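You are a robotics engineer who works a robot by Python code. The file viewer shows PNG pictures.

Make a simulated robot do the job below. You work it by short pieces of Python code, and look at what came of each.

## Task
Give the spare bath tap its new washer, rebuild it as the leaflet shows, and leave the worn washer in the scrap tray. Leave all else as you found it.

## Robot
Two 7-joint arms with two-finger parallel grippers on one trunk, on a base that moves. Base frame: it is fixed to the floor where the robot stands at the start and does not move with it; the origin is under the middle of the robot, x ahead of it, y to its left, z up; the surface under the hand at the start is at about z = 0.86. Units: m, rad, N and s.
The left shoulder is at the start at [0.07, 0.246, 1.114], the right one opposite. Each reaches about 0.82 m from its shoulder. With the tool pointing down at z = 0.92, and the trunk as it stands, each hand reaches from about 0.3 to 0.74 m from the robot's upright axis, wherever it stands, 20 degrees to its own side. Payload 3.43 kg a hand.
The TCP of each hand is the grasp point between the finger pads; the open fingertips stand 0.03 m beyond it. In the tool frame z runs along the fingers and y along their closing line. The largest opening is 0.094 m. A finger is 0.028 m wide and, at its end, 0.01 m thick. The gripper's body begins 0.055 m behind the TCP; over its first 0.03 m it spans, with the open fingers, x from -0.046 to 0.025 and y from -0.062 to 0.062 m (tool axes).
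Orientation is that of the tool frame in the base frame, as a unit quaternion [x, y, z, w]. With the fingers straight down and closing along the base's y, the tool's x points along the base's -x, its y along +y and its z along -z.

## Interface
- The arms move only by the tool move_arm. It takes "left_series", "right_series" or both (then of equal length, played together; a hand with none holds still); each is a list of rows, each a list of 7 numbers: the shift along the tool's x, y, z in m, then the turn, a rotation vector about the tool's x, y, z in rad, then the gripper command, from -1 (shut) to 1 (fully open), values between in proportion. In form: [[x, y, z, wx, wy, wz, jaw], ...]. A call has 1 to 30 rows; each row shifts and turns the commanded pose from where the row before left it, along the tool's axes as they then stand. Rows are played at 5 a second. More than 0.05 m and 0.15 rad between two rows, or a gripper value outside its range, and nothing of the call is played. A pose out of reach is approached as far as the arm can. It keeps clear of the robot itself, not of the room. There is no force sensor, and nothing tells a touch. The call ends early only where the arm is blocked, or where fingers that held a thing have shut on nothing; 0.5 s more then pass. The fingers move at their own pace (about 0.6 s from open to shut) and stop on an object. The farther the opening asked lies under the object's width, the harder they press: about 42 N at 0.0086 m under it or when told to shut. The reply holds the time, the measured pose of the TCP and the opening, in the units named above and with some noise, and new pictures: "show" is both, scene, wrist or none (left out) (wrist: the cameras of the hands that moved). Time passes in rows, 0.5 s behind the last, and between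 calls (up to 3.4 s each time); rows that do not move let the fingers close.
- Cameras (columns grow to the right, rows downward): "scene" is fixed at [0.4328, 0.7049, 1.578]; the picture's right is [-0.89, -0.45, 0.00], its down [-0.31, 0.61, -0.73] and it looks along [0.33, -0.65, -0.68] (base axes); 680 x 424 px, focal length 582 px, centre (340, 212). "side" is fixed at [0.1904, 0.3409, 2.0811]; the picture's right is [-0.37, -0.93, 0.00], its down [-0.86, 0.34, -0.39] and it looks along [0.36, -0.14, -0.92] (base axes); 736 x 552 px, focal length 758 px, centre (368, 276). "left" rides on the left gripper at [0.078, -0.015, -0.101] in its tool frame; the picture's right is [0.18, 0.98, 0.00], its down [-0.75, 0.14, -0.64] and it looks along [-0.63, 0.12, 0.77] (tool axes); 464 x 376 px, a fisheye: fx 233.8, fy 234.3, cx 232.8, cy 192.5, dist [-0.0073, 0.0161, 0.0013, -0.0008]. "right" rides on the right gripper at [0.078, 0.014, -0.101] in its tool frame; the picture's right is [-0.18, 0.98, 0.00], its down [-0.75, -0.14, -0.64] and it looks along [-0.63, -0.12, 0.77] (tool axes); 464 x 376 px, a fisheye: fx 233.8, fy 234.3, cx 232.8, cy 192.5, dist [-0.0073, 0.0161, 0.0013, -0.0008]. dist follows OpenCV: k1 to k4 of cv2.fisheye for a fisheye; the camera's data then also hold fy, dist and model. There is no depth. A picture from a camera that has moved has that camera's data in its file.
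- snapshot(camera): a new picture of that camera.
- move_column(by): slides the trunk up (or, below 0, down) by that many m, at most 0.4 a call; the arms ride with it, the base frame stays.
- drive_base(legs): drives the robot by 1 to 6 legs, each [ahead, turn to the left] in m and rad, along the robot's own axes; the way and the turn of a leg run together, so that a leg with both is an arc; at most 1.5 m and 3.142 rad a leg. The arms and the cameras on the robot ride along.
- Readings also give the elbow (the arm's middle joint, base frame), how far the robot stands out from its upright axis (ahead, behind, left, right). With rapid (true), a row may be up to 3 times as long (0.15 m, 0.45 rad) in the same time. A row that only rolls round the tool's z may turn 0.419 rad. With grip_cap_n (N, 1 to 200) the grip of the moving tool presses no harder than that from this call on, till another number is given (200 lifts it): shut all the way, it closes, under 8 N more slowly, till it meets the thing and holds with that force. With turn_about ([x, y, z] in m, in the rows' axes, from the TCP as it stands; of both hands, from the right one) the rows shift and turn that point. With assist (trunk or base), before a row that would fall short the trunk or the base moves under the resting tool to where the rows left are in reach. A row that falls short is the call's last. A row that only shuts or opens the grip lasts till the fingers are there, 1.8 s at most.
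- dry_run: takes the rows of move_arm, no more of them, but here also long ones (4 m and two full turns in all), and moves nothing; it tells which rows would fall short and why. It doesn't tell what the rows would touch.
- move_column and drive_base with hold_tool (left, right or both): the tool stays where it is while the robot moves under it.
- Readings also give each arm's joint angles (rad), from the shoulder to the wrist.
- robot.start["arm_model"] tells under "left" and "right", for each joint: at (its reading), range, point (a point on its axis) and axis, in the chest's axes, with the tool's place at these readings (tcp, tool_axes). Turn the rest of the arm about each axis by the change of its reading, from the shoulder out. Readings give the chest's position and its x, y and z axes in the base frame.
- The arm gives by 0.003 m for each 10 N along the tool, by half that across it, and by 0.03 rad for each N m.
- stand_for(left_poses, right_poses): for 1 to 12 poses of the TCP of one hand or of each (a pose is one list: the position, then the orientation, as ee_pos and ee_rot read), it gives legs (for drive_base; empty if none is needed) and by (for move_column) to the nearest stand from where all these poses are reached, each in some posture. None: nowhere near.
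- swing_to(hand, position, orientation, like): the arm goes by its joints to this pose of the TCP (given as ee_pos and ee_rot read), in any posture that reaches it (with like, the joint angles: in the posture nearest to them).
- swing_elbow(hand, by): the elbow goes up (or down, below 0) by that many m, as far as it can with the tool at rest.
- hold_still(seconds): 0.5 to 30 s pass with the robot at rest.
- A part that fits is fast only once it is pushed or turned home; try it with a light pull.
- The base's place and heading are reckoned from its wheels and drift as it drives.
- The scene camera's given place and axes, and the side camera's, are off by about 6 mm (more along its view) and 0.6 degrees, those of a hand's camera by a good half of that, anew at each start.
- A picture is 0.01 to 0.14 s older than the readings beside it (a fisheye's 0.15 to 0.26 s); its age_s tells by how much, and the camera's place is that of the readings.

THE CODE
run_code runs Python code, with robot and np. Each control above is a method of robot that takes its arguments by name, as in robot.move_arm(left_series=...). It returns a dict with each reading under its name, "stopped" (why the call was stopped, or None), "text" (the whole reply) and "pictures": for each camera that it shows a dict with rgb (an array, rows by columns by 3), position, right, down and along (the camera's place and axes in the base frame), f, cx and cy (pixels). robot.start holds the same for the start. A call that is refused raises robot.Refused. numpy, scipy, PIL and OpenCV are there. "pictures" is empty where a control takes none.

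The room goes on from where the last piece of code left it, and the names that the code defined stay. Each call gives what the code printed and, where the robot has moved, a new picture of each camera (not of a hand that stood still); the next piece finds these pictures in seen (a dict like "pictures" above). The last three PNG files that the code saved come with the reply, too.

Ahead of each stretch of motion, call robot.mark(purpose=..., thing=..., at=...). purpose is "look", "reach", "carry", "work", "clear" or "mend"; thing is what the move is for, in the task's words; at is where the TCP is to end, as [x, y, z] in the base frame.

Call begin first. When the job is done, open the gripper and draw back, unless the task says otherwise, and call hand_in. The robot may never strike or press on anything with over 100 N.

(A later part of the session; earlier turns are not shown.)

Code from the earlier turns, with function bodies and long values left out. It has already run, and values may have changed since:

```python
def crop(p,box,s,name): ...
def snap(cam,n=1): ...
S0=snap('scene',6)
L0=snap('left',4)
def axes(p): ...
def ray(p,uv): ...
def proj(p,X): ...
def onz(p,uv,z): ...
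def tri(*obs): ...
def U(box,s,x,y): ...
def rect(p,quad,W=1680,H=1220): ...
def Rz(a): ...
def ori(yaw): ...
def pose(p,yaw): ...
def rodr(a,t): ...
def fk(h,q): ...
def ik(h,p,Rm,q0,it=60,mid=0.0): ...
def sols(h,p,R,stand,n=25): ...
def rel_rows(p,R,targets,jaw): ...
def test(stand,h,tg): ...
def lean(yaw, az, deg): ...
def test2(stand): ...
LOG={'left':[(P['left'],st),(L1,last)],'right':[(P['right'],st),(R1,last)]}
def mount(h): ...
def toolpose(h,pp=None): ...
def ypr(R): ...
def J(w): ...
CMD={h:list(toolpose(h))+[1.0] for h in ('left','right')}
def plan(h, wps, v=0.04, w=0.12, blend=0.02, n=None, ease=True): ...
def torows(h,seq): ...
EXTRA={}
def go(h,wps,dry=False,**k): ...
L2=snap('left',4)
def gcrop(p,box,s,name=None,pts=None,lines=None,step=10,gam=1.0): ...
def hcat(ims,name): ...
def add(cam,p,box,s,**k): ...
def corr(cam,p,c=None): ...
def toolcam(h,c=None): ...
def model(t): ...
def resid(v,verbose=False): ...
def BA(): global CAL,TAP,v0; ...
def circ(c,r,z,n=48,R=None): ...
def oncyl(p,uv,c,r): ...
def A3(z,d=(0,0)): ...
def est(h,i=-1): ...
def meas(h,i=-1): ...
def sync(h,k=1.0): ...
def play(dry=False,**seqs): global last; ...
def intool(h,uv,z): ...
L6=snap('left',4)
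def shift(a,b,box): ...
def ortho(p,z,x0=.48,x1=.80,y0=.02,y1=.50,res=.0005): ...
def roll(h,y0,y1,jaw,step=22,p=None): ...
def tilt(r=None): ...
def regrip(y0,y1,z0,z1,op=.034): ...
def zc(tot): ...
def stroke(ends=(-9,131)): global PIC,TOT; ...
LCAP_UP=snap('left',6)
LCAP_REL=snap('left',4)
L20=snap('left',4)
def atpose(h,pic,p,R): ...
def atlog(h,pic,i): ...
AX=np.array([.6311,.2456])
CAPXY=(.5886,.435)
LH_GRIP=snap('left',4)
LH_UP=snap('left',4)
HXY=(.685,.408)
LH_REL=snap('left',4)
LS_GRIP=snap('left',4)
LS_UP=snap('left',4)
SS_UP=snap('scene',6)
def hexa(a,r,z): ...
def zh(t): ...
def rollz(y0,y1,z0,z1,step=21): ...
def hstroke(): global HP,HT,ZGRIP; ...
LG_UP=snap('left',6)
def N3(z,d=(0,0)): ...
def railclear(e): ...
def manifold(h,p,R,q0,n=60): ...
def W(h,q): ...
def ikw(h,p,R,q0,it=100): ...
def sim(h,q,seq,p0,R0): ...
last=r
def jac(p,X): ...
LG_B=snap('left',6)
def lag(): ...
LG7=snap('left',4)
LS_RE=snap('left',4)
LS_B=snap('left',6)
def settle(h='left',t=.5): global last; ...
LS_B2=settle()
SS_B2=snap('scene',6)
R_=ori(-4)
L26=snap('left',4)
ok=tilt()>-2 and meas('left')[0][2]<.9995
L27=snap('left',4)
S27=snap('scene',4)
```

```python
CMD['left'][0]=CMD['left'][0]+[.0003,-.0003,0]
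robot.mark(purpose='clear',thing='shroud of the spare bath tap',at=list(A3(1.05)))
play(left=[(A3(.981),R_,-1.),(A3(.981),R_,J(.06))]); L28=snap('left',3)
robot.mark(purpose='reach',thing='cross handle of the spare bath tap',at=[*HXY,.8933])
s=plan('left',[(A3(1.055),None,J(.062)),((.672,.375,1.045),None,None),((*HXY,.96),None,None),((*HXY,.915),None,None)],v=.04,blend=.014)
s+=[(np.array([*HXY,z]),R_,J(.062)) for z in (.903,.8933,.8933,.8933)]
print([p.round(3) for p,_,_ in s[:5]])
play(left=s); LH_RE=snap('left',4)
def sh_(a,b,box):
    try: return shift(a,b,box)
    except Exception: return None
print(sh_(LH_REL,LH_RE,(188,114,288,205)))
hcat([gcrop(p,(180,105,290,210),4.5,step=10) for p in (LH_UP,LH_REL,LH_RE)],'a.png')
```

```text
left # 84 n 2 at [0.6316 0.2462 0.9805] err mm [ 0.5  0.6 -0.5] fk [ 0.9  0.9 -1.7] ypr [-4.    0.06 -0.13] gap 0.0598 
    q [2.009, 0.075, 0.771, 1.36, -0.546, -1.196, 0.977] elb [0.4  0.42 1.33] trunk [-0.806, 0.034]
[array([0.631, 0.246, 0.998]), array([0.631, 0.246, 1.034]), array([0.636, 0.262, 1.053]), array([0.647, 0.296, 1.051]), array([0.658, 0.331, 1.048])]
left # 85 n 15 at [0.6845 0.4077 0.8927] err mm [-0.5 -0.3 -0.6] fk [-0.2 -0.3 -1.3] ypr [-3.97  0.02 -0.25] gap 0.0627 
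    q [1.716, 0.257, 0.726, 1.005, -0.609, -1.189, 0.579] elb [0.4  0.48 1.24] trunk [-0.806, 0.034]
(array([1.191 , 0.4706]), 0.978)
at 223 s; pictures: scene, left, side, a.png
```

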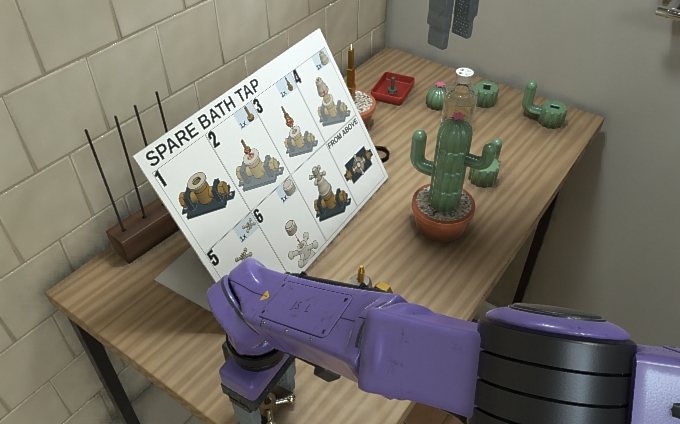

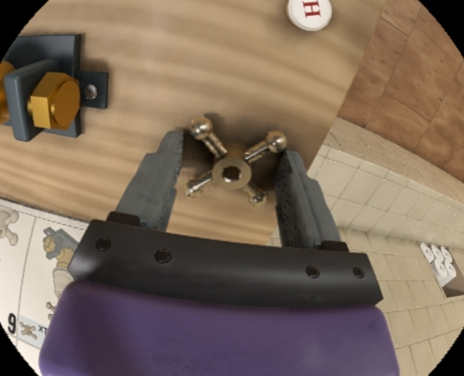

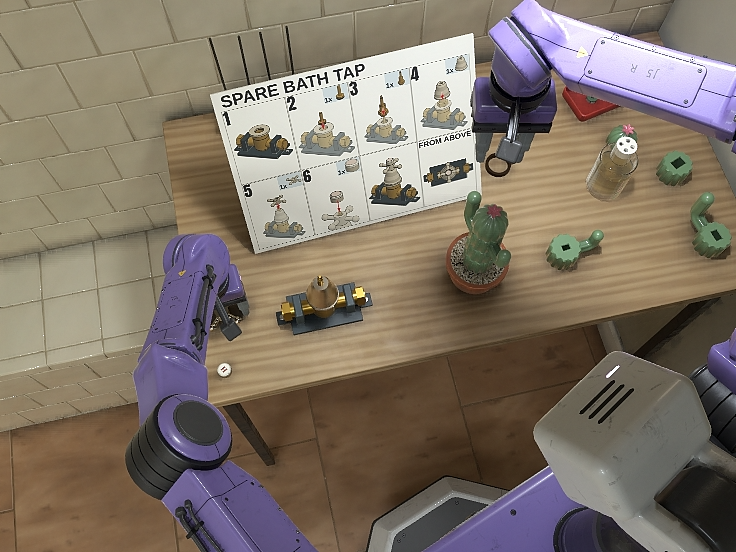

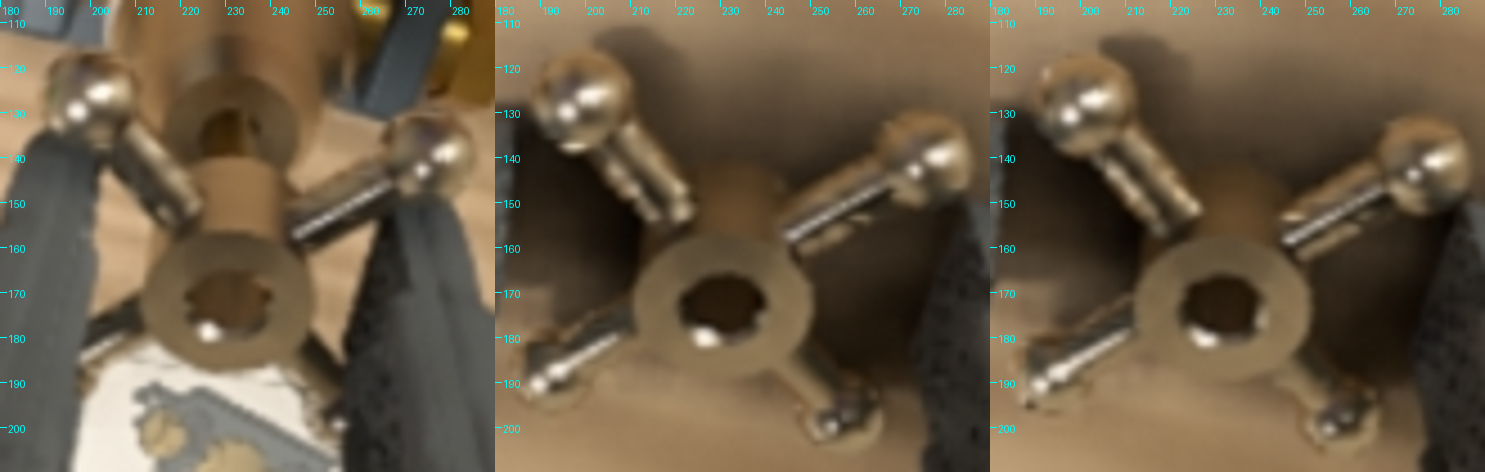

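```python
EXTRA['grip_cap_n']=25
pg=np.array([HXY[0]+.0003,HXY[1]+.0006,.8937])
play(left=[(pg,R_,J(.058)),(pg,R_,-1.)])
robot.mark(purpose='carry',thing='cross handle of the spare bath tap',at=list(A3(1.0095)))
YH=36.3
s=plan('left',[((*HXY,.96),None,-1),((.675,.378,1.048),ori(14),-1),(A3(1.06,(.003,.012)),ori(YH),-1),(A3(1.042),ori(YH),-1)],v=.038,blend=.014); s+=[s[-1]]*2
play(left=s); print(tilt())
LH_B=snap('left',6); SH_B=snap('scene',6)
print(sh_(LH_UP,LH_B,(210,152,252,190)),sh_(LH_UP,LH_B,(214,118,248,139)))
hcat([gcrop(p,(195,100,270,195),7,step=5) for p in (LH_UP,LH_B)]+[gcrop(SH_B,(325,235,395,325),7.5)],'a.png')
```

```text
left # 86 n 2 at [0.6857 0.4086 0.8929] err mm [ 0.4  0.  -0.8] fk [ 0.4  0.2 -1.4] ypr [-4.03  0.05 -0.17] gap 0.038 
    q [1.714, 0.255, 0.726, 0.997, -0.606, -1.194, 0.574] elb [0.4  0.48 1.25] trunk [-0.806, 0.034]
left # 87 n 12 at [0.6317 0.2462 1.0424] err mm [0.6 0.6 0.4] fk [1.2 0.1 0.1] ypr [36.48 -0.34 -0.26] gap 0.0378 
    q [2.197, 0.028, 0.693, 1.382, -0.314, -1.234, 1.599] elb [0.37 0.41 1.38] trunk [-0.806, 0.034]
1.0
(array([-0.2948,  0.7136]), 0.879) (array([ 4.407 , -8.2845]), 0.678)
at 227 s; pictures: scene, left, side, a.png
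```

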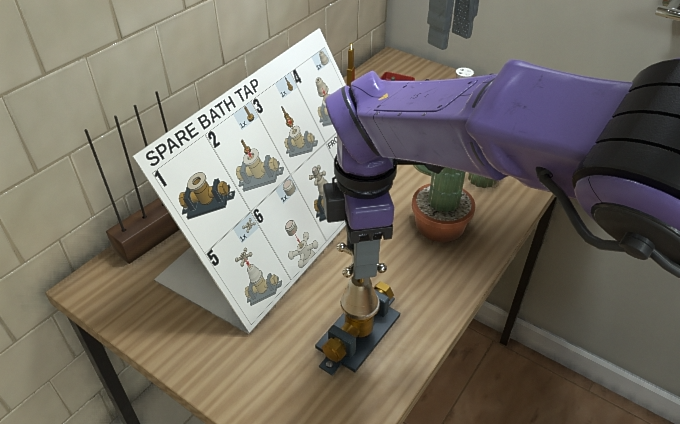

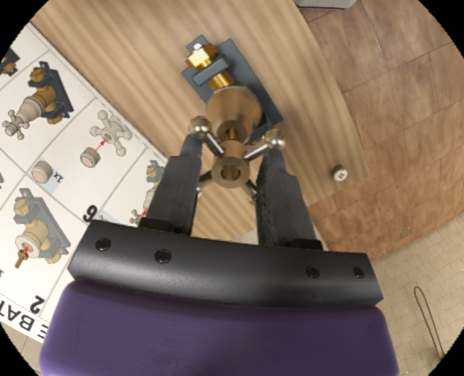

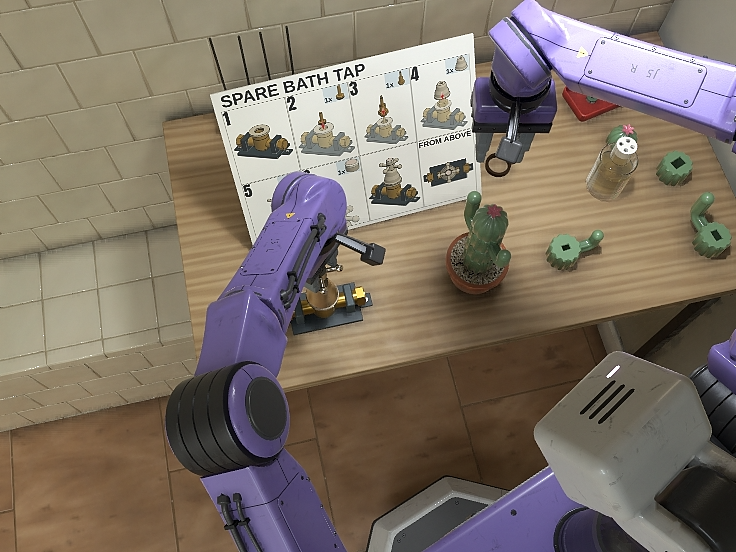

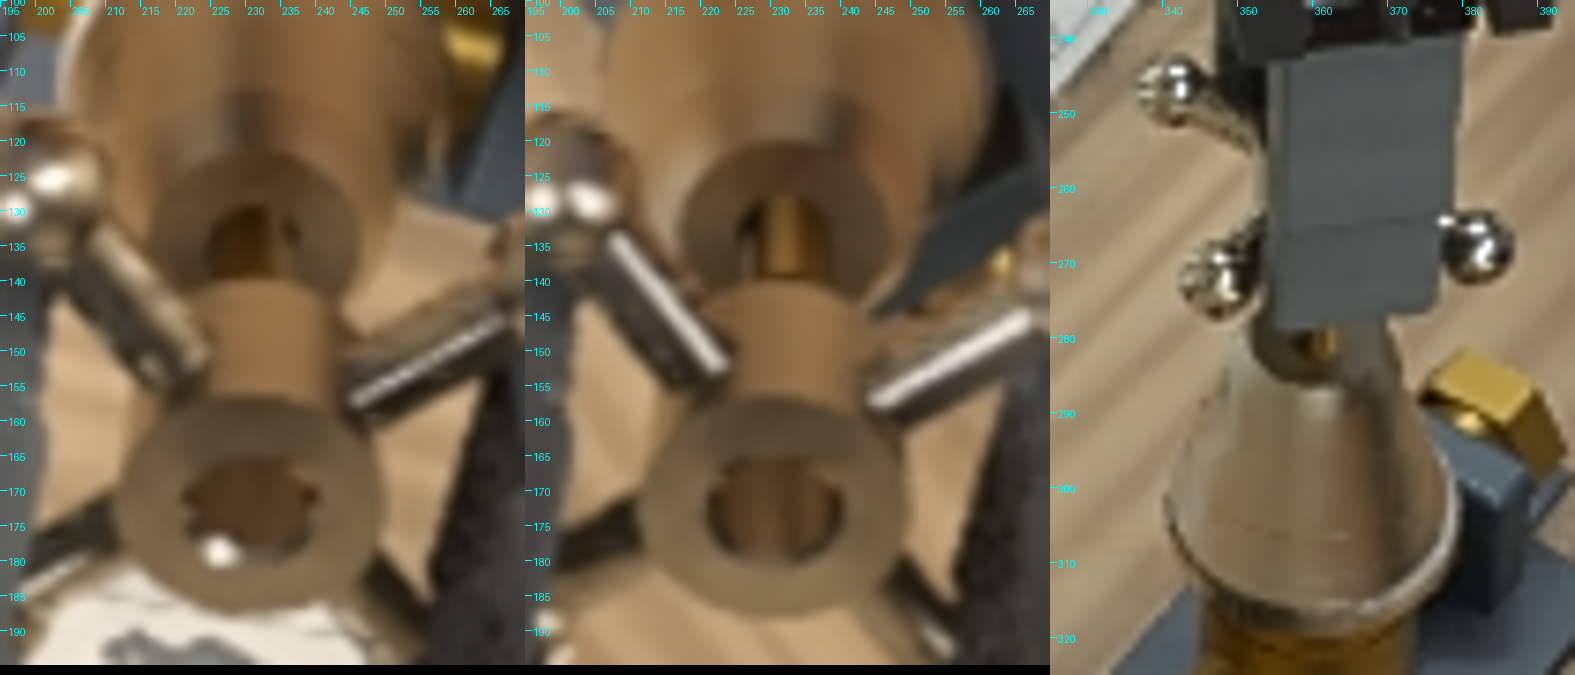

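```python
CMD['left'][0]=CMD['left'][0]+[.0004,.0001,0]
R_=ori(YH)
play(left=[(A3(z),R_,-1.) for z in (1.038,1.033,1.028,1.024,1.020)]); print(tilt())
ok=tilt()>-2 and meas('left')[0][2]<1.0215
if ok: play(left=[(A3(z),R_,-1.) for z in (1.015,1.011,1.0082,1.0082)]); print(tilt())
L29=snap('left',4); S29=snap('scene',4)
hcat([gcrop(p,(195,110,270,195),7,step=5) for p in (LH_GRIP,L29)]+[gcrop(S29,(330,250,390,325),7.5)],'a.png')
```

```text
left # 88 n 5 at [0.6319 0.246  1.0205] err mm [0.8 0.4 0.5] fk [ 0.3  0.3 -0.5] ypr [36.46 -0.27 -0.2 ] gap 0.0378 
    q [2.162, 0.014, 0.672, 1.384, -0.34, -1.182, 1.585] elb [0.38 0.4  1.37] trunk [-0.806, 0.034]
4.0
left # 89 n 4 at [0.6305 0.2452 1.009 ] err mm [-0.6 -0.4  0.8] fk [ 0.5 -0.3  0.6] ypr [36.45 -0.27 -0.3 ] gap 0.0378 
    q [2.145, 0.005, 0.661, 1.382, -0.351, -1.154, 1.58] elb [0.38 0.4  1.36] trunk [-0.806, 0.034]
3.0
at 229 s; pictures: scene, left, side, a.png
```

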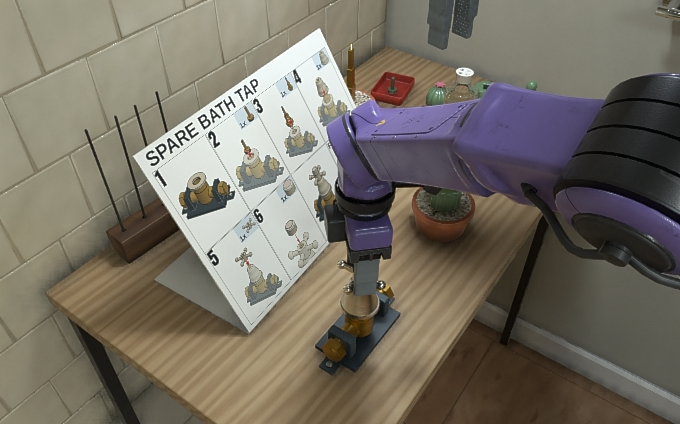

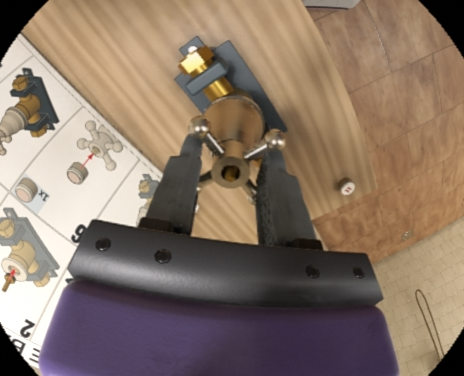

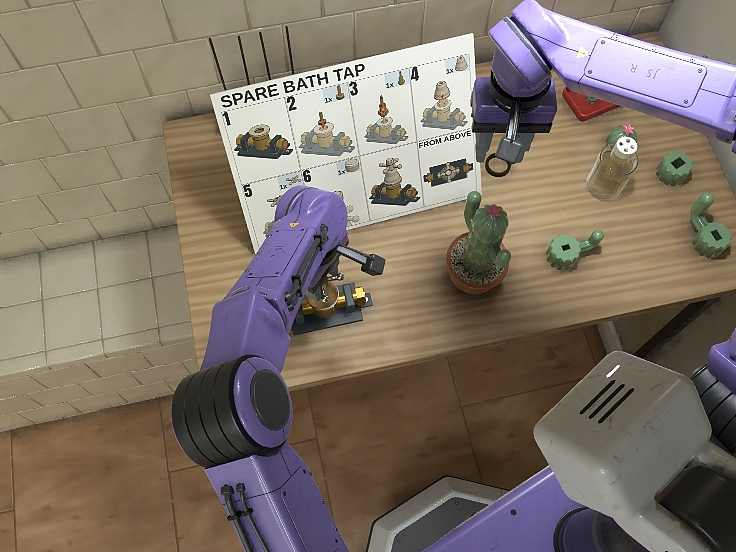

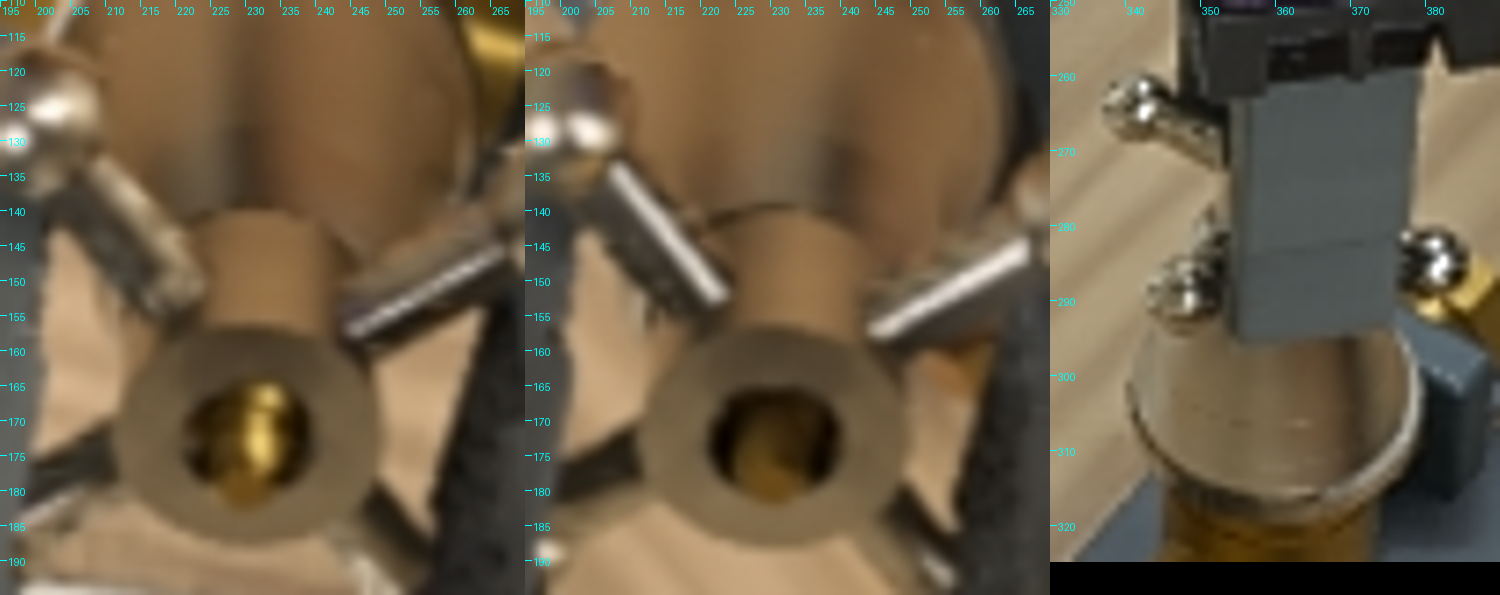

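```python
robot.mark(purpose='clear',thing='cross handle of the spare bath tap',at=list(A3(1.05)))
play(left=[(A3(1.008),R_,J(.062))]); L30=snap('left',3)
robot.mark(purpose='reach',thing='cap of the spare bath tap',at=[*CAPXY,.892])
cp=(CAPXY[0]+.0002,CAPXY[1]+.0002)
s=plan('left',[(A3(1.058),None,J(.062)),((.598,.39,1.045),ori(62),J(.045)),((*cp,.96),ori(71),J(.04)),((*cp,.915),None,None)],v=.04,blend=.014)
s+=[(np.array([*cp,z]),ori(71),J(.04)) for z in (.902,.892,.892,.892)]
print([p.round(3) for p,_,_ in s[:5]]); play(dry=True,left=s)
play(left=s); LC_RE=snap('left',4); S30=snap('scene',6)
hcat([gcrop(p,(200,130,265,195),8,step=5) for p in (LCAP_REL,LC_RE)]+[gcrop(S30,(330,250,390,325),7)],'a.png')
print('want H at',proj(toolcam('left'),intool('left',(230.8,170.7),.016)+[0,0,.0017]))
```

```text
left # 90 n 1 at [0.6305 0.245  1.0086] err mm [-0.6 -0.6  0.6] fk [ 0.1 -0.8 -0.1] ypr [36.42 -0.24 -0.28] gap 0.0617 
    q [2.143, 0.003, 0.661, 1.381, -0.351, -1.155, 1.58] elb [0.38 0.4  1.36] trunk [-0.806, 0.034]
[array([0.631, 0.246, 1.024]), array([0.63 , 0.252, 1.053]), array([0.623, 0.283, 1.055]), array([0.615, 0.318, 1.052]), array([0.607, 0.352, 1.048])]
15 rows: every row is in reach
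left # 91 n 15 at [0.59   0.4346 0.8918] err mm [ 1.2 -0.6 -0.2] fk [ 1.3 -0.9 -0.8] ypr [71.12 -0.02 -0.12] gap 0.0419 
    q [2.059, 0.276, 0.321, 1.555, -0.51, -0.764, 1.772] elb [0.37 0.49 1.33] trunk [-0.806, 0.034]
want H at [230.8478 169.1161]
at 233 s; pictures: scene, left, side, a.png
```

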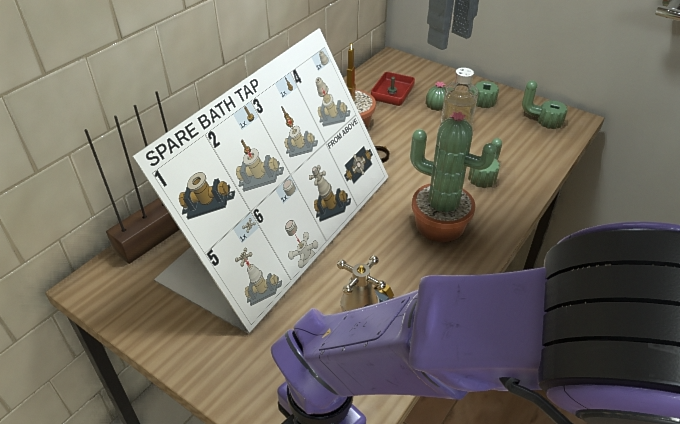

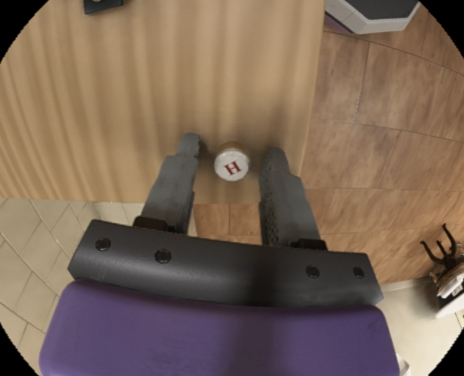

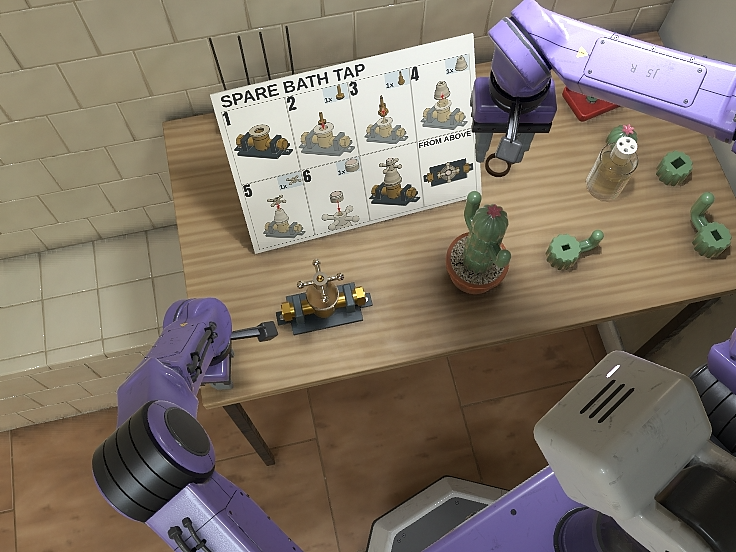

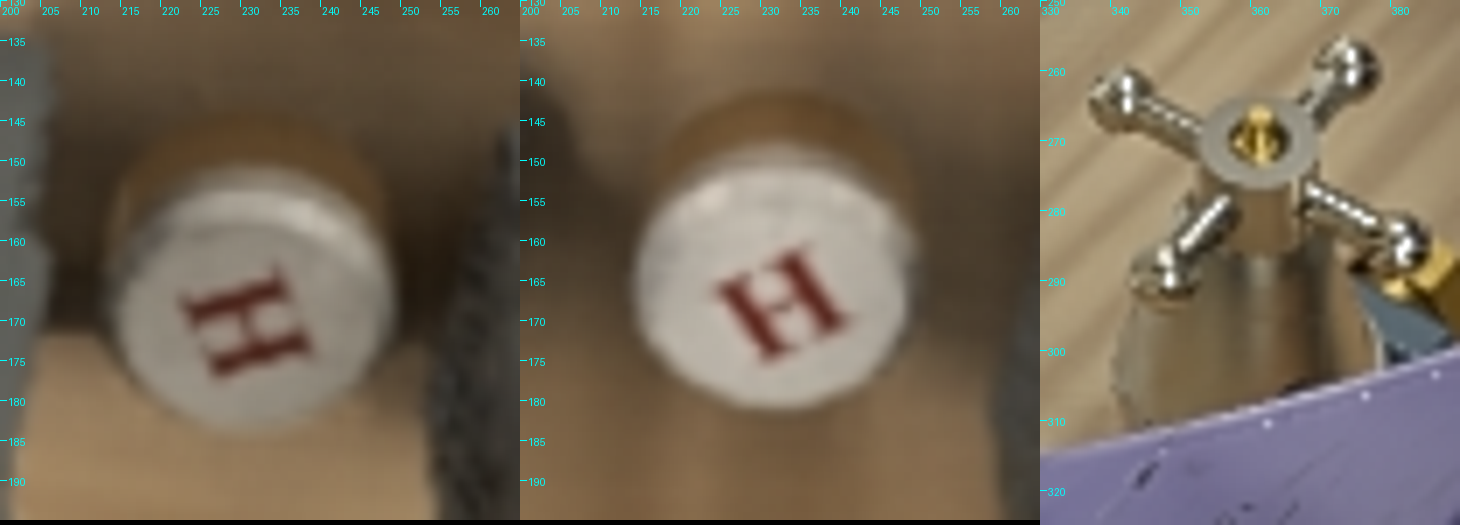

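```python
R_=ori(71); pg=CMD['left'][0]+R_.apply([.0008,.00035,0])
EXTRA['grip_cap_n']=200
play(left=[(pg,R_,J(.03)),(pg,R_,J(.03)),(pg,R_,-1.)])
robot.mark(purpose='carry',thing='cap of the spare bath tap',at=list(A3(1.031)))
s=plan('left',[((pg[0],pg[1],.96),None,-1),((.598,.39,1.052),ori(95),-1),(A3(1.066,(-.003,.012)),ori(131),-1),(A3(1.046),ori(131),-1)],v=.04,blend=.014); s+=[s[-1]]*3
play(dry=True,left=s); play(left=s); print(tilt())
LC_B=snap('left',6); SC_B=snap('scene',8)
Sc=corr('scene',S0); Lc=corr('left',atpose('left',LC_B,*CMD['left'][:2])); TC=toolcam('left')
hcat([gcrop(LCAP_UP,(200,110,265,190),8,step=5),gcrop(LC_B,(200,110,265,190),8,step=5,lines=[proj(Lc,circ(AX,.011,.995)),proj(TC,circ((0,0),.0105,.019))]),gcrop(SC_B,(340,240,385,295),12,lines=[proj(Sc,circ(AX,.0105,1.027)),proj(Sc,circ(AX,.011,.995))])],'a.png')
```

```text
left # 92 n 3 at [0.5885 0.4345 0.8923] err mm [ 0.3 -0.1  0.3] fk [ 0.7 -0.8 -1.1] ypr [71.03  0.03 -0.05] gap 0.0206 
    q [2.061, 0.274, 0.319, 1.56, -0.511, -0.761, 1.773] elb [0.37 0.49 1.33] trunk [-0.806, 0.034]
16 rows: every row is in reach
left # 93 n 16 at [0.6308 0.2455 1.0461] err mm [-0.3 -0.1  0.1] fk [-0.3 -0.3 -1.5] ypr [130.78   0.12  -0.09] gap 0.0206 
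    q [2.356, -0.236, 0.377, 1.379, 0.178, -1.127, 2.916] elb [0.35 0.34 1.4 ] trunk [-0.806, 0.034]
1.0
at 238 s; pictures: scene, left, side, a.png
```

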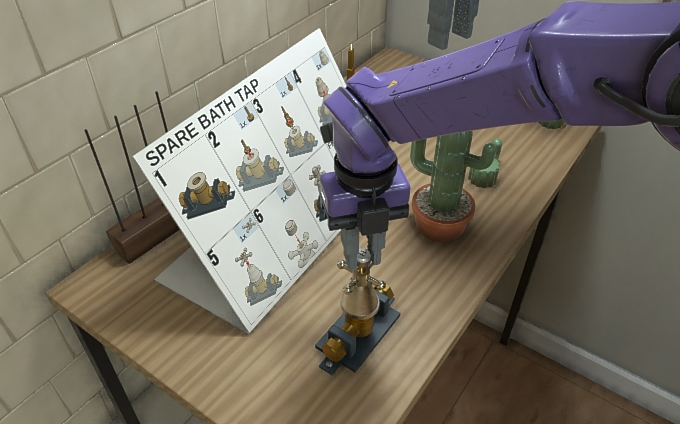

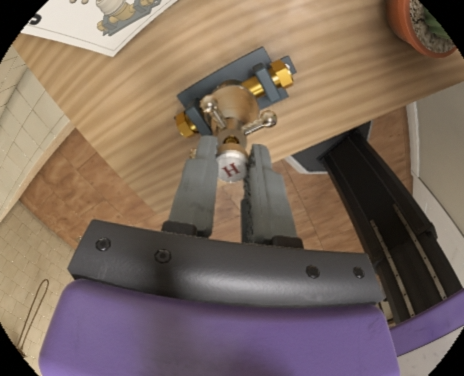

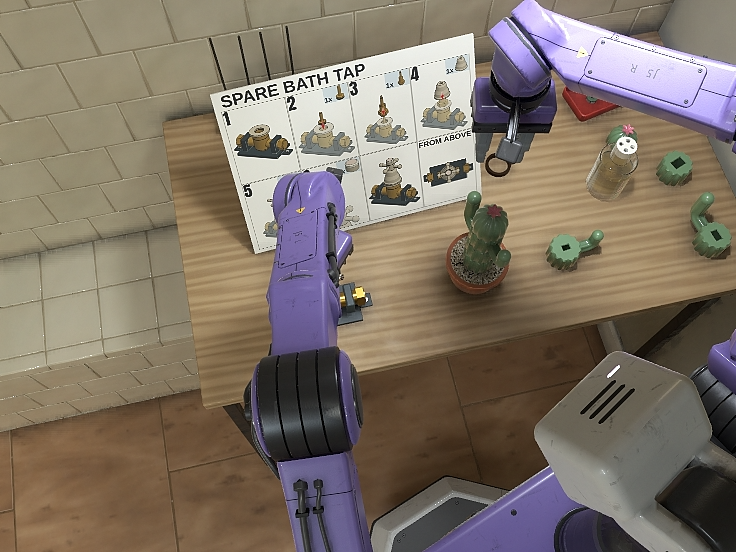

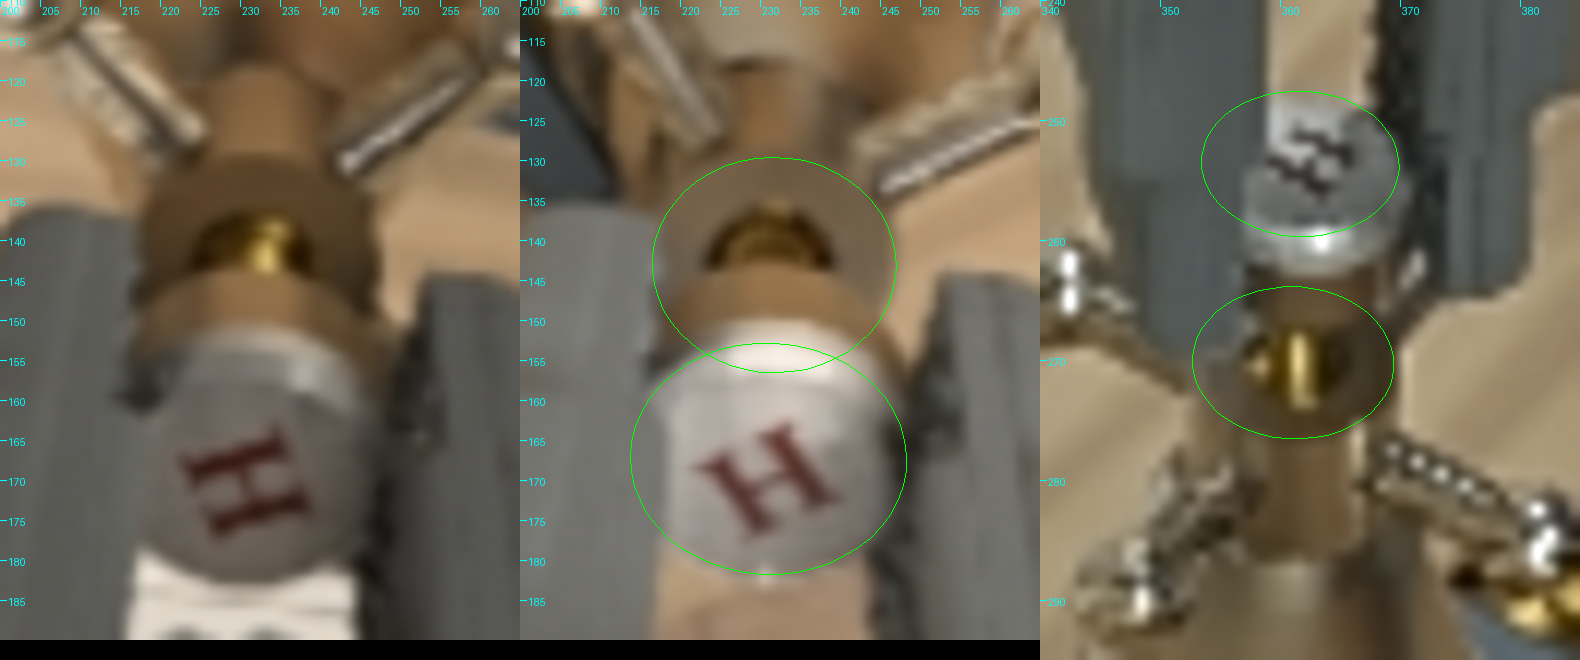

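```python
CMD['left'][0]=CMD['left'][0]+[-.0003,0,0]
R_=ori(131)
play(left=[(A3(z),R_,-1.) for z in (1.042,1.038,1.035,1.032,1.030,1.0288,1.0288)]); print(tilt())
zs=meas('left')[0][2]; LC1=snap('left',4); SC1=snap('scene',6)
if zs<1.0322:
    robot.mark(purpose='work',thing='cap of the spare bath tap',at=list(A3(1.0284)))
    play(left=roll('left',131,21,-1.,step=14)[:-1]+roll('left',27,-169,-1.,step=20)); print(tilt(),lag())
    zz=meas('left')[0][2]
    play(left=[(A3(zz),ori(-169),-1.),(A3(zz+.003),ori(-169),-1.)]); print(tilt())
LC2=snap('left',4)
hcat([gcrop(p,(195,110,270,190),7,step=5) for p in (LC1,LC2)]+[gcrop(SC1,(335,245,390,300),10)],'a.png')
```

```text
left # 94 n 7 at [0.632  0.2455 1.0308] err mm [ 0.9 -0.1  2. ] fk [ 1.5 -0.4  1.2] ypr [130.84  -0.02  -0.14] gap 0.0206 
    q [2.327, -0.246, 0.365, 1.375, 0.169, -1.089, 2.902] elb [0.36 0.33 1.4 ] trunk [-0.806, 0.034]
1.5
left # 95 n 19 at [0.6317 0.246  1.0296] err mm [0.6 0.4 0.8] fk [0.2 0.3 0.2] ypr [-168.99   -0.15   -0.13] gap 0.0206 
    q [1.71, 0.307, 1.367, 1.384, -0.881, -1.723, -1.545] elb [0.39 0.48 1.26] trunk [-0.806, 0.034]
6.5 0.01
left # 96 n 2 at [0.6316 0.2458 1.0299] err mm [ 0.5  0.2 -2.7] fk [-0.3 -0.4 -2.7] ypr [-168.99   -0.14   -0.15] gap 0.0206 
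    q [1.714, 0.307, 1.365, 1.388, -0.88, -1.721, -1.543] elb [0.4  0.49 1.26] trunk [-0.806, 0.034]
14.5
at 245 s; pictures: scene, left, side, a.png
```

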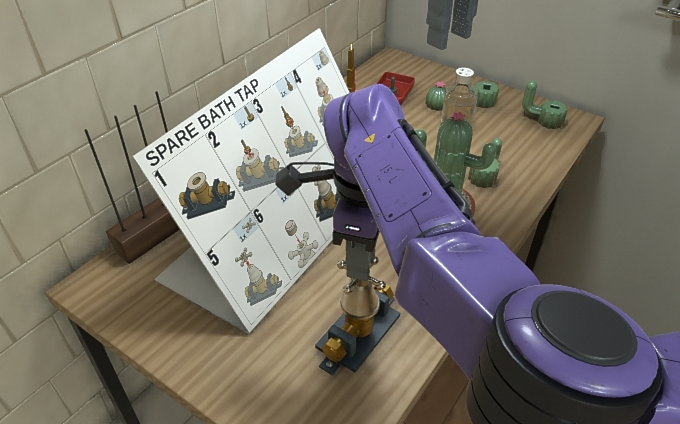

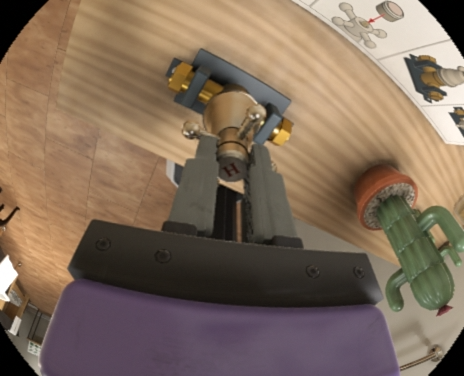

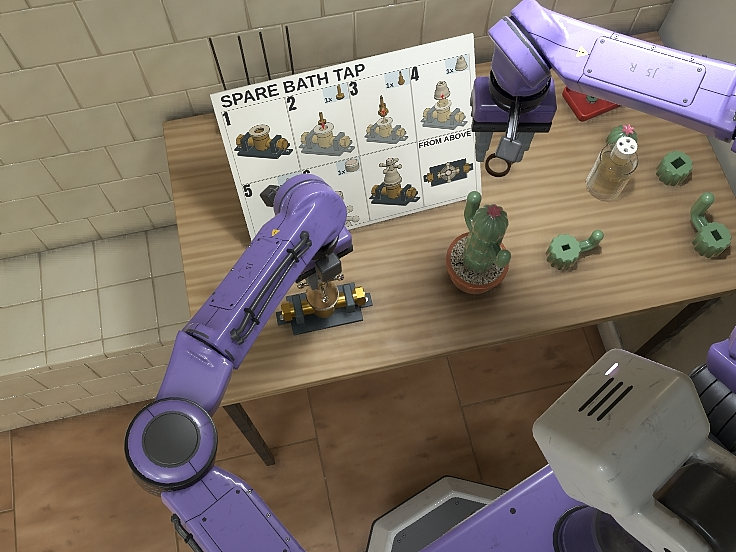

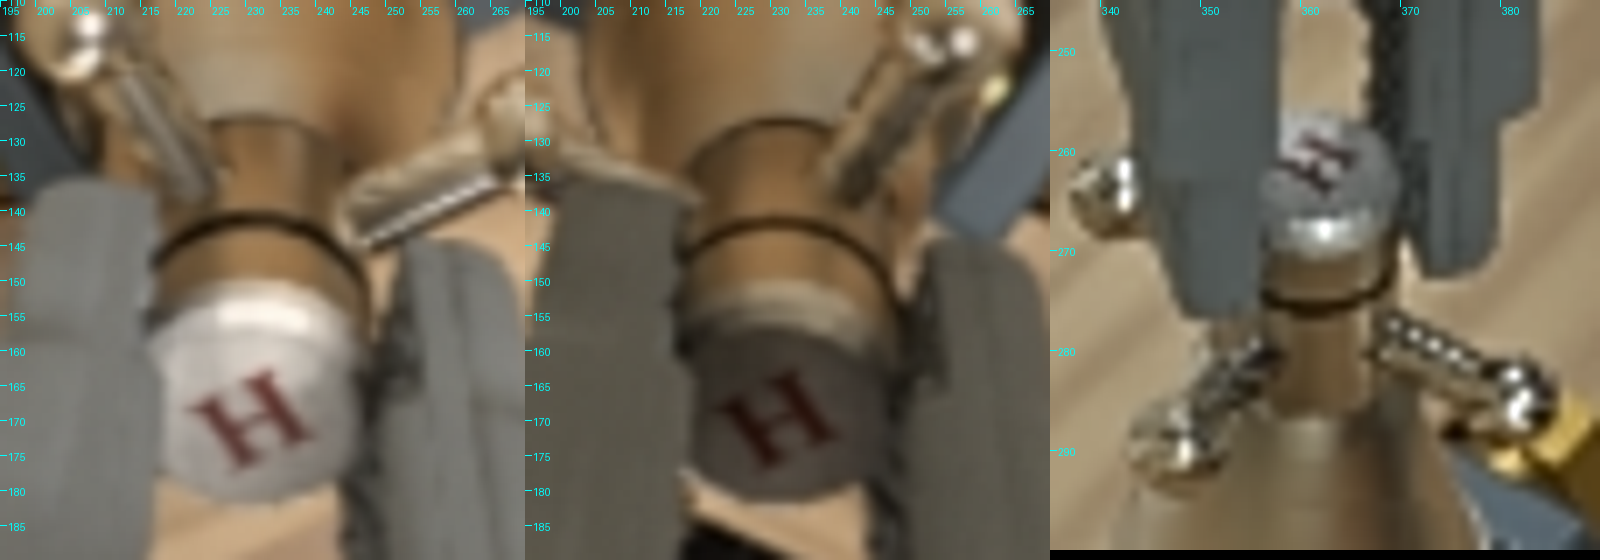

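```python
def zk(t): return 1.0283+.0008*t/360
REM=780
robot.mark(purpose='work',thing='cap of the spare bath tap',at=list(A3(1.0283)))
for k in range(2):
    regrip(-169,131,zk(REM)-.0002,zk(REM))
    z=zk(REM-250)
    play(left=[(A3(z),ori(127),-1.)]+roll('left',127,-169,-1.,step=21,p=A3(z))); REM-=300; print('rem',REM,'tilt',tilt(),'lag',lag())
    assert abs(lag())<1
regrip(-169,131,zk(REM)-.0002,zk(REM)); LC3=snap('left',4)
z=zk(0)
play(left=[(A3(z),ori(127),-1.)]+roll('left',127,-42,-1.,step=19,p=A3(z))); REM-=173; print('rem',REM,'tilt',tilt(),'lag',lag())
LC4=snap('left',4)
play(left=[(A3(z),ori(y),-1.) for y in (-47,-52,-56,-59,-59)]); print('tilt',tilt(),'lag',lag())
LC5=snap('left',4)
hcat([gcrop(p,(195,110,270,190),7,step=5) for p in (LC3,LC4,LC5)],'a.png')
```

```text
left # 97 n 20 at [0.6313 0.2456 1.0309] err mm [0.2 0.  0.9] fk [ 1.  -0.3 -0.1] ypr [131.31  -0.1   -0.1 ] gap 0.0206 
    q [2.328, -0.246, 0.365, 1.377, 0.169, -1.089, 2.911] elb [0.36 0.33 1.4 ] trunk [-0.806, 0.034]
left # 98 n 17 at [0.6313 0.2452 1.0305] err mm [ 0.2 -0.4  1.1] fk [1.  0.1 0.1] ypr [-169.22   -0.02   -0.05] gap 0.0204 
    q [1.71, 0.302, 1.368, 1.377, -0.878, -1.73, -1.548] elb [0.4  0.48 1.26] trunk [-0.806, 0.034]
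rem 480 tilt 0.0 lag -0.22
left # 99 n 20 at [0.6309 0.2452 1.0301] err mm [-0.2 -0.4  0.8] fk [ 0.7  0.6 -0.2] ypr [131.23  -0.13   0.01] gap 0.0208 
    q [2.323, -0.232, 0.38, 1.381, 0.134, -1.086, 2.929] elb [0.36 0.34 1.4 ] trunk [-0.806, 0.034]
left # 100 n 17 at [0.6317 0.2454 1.0302] err mm [ 0.6 -0.2  1.4] fk [ 0.9 -0.6  1.9] ypr [-169.25    0.07    0.03] gap 0.0208 
    q [1.707, 0.3, 1.375, 1.374, -0.876, -1.74, -1.543] elb [0.4  0.48 1.26] trunk [-0.806, 0.034]
rem 180 tilt 0.0 lag -0.25
left # 101 n 20 at [0.6312 0.2456 1.0298] err mm [ 0.1 -0.   1.1] fk [ 0.6 -0.6  1.1] ypr [131.24  -0.16  -0.32] gap 0.0203 
    q [2.325, -0.232, 0.379, 1.382, 0.145, -1.084, 2.922] elb [0.36 0.34 1.4 ] trunk [-0.806, 0.034]
left # 102 n 11 at [0.6318 0.2458 1.0292] err mm [0.7 0.2 0.9] fk [1.  0.1 0.2] ypr [-41.91  -0.07  -0.05] gap 0.0203 
    q [1.995, 0.183, 0.965, 1.379, -0.623, -1.405, 0.452] elb [0.39 0.45 1.33] trunk [-0.806, 0.034]
rem 7 tilt 0.0 lag 0.09
left # 103 n 5 at [0.6312 0.2461 1.0296] err mm [0.1 0.5 1.3] fk [ 0.4 -0.5  0.3] ypr [-58.7   -0.17   0.07] gap 0.0203 
    q [1.953, 0.209, 1.028, 1.381, -0.674, -1.454, 0.202] elb [0.39 0.46 1.32] trunk [-0.806, 0.034]
tilt 1.0 lag 0.3
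at 271 s; pictures: scene, left, side, a.png
```

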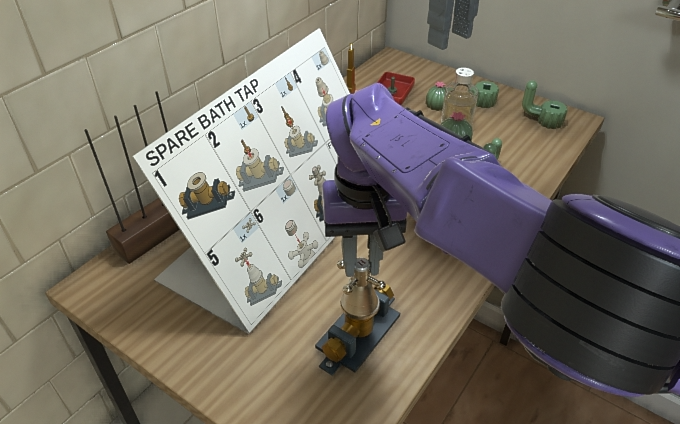

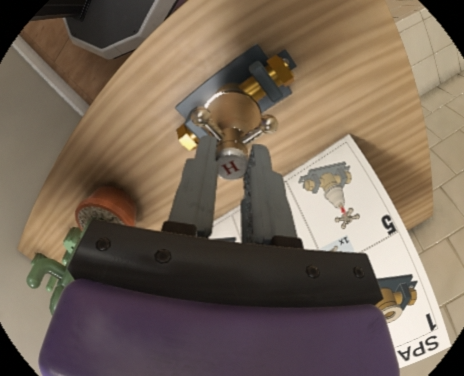

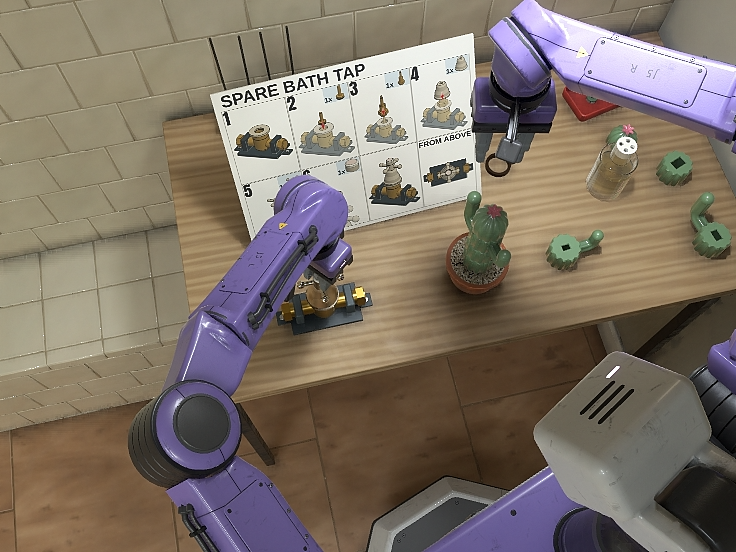

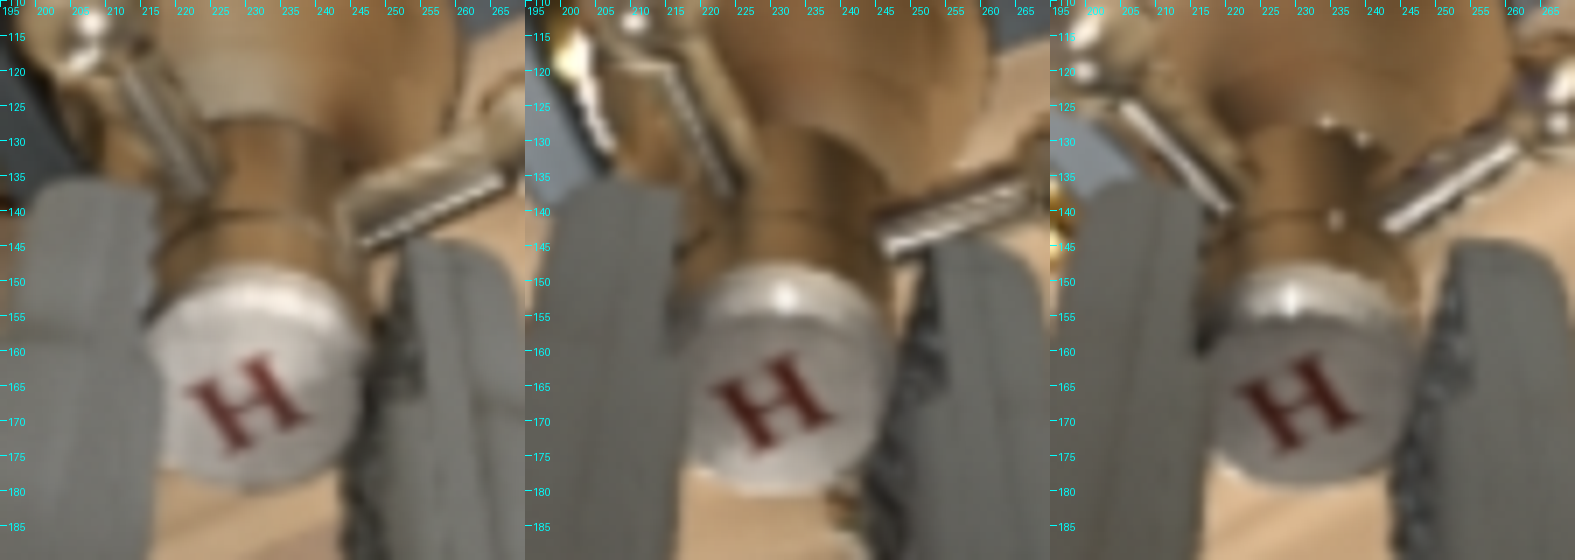

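```python
import inspect
print(CMD, EXTRA)
p=snap('left',4); LC6=p
hcat([gcrop(LC3,(195,110,270,190),5),gcrop(LC5,(195,110,270,190),5),gcrop(p,(195,110,270,190),5)],'a.png')
print(lag())
```

```text
{'left': [array([0.6311, 0.2456, 1.0283]), Rotation.from_matrix(array([[-0.515 ,  0.8572,  0.    ],
                            [ 0.8572,  0.515 ,  0.    ],
                            [ 0.    ,  0.    , -1.    ]])), -1.0], 'right': [array([ 0.63, -0.02,  1.23]), Rotation.from_matrix(array([[-0.9272,  0.3746,  0.    ],
                            [ 0.3746,  0.9272,  0.    ],
                            [ 0.    ,  0.    , -1.    ]])), -0.14893617021276595]} {}
0.3
at 271 s; pictures: a.png
```

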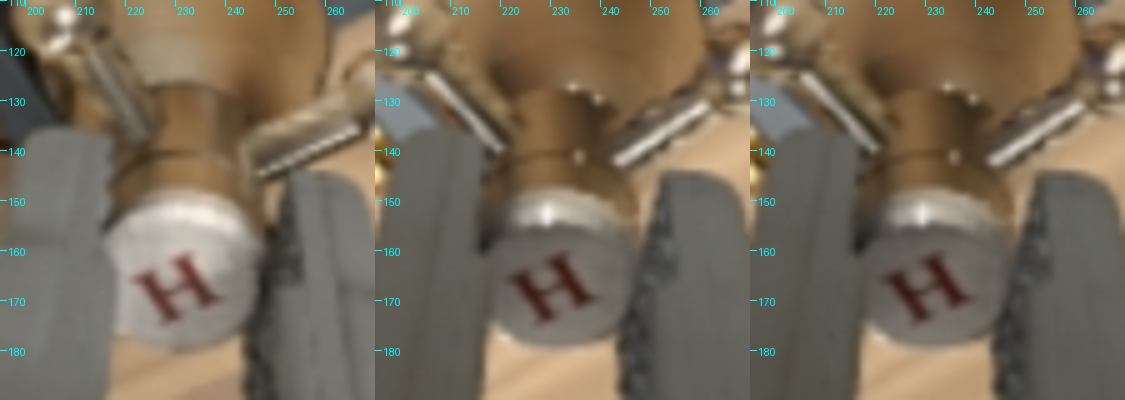

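```python
robot.mark(purpose='work',thing='index cap of the tap',at=list(A3(1.0283)))
play(left=roll('left',-59,-79,-1.0,step=10))
p=snap('left',4); LC7=p
s=snap('scene',4)
hcat([gcrop(LC6,(195,110,270,190),6),gcrop(p,(195,110,270,190),6),gcrop(s,(325,235,405,315),6,pts=[(341.4,264.3),(374,260),(381,285),(347,289.7)])],'a.png')
print(lag())
```

```text
left # 104 n 3 at [0.6315 0.2464 1.0297] err mm [0.4 0.8 1.4] fk [ 0.3 -0.3  0.3] ypr [-78.89  -0.31   0.07] gap 0.0203 
    q [1.906, 0.237, 1.096, 1.384, -0.726, -1.504, -0.108] elb [0.39 0.46 1.31] trunk [-0.806, 0.034]
0.11
at 272 s; pictures: scene, left, side, a.png
```

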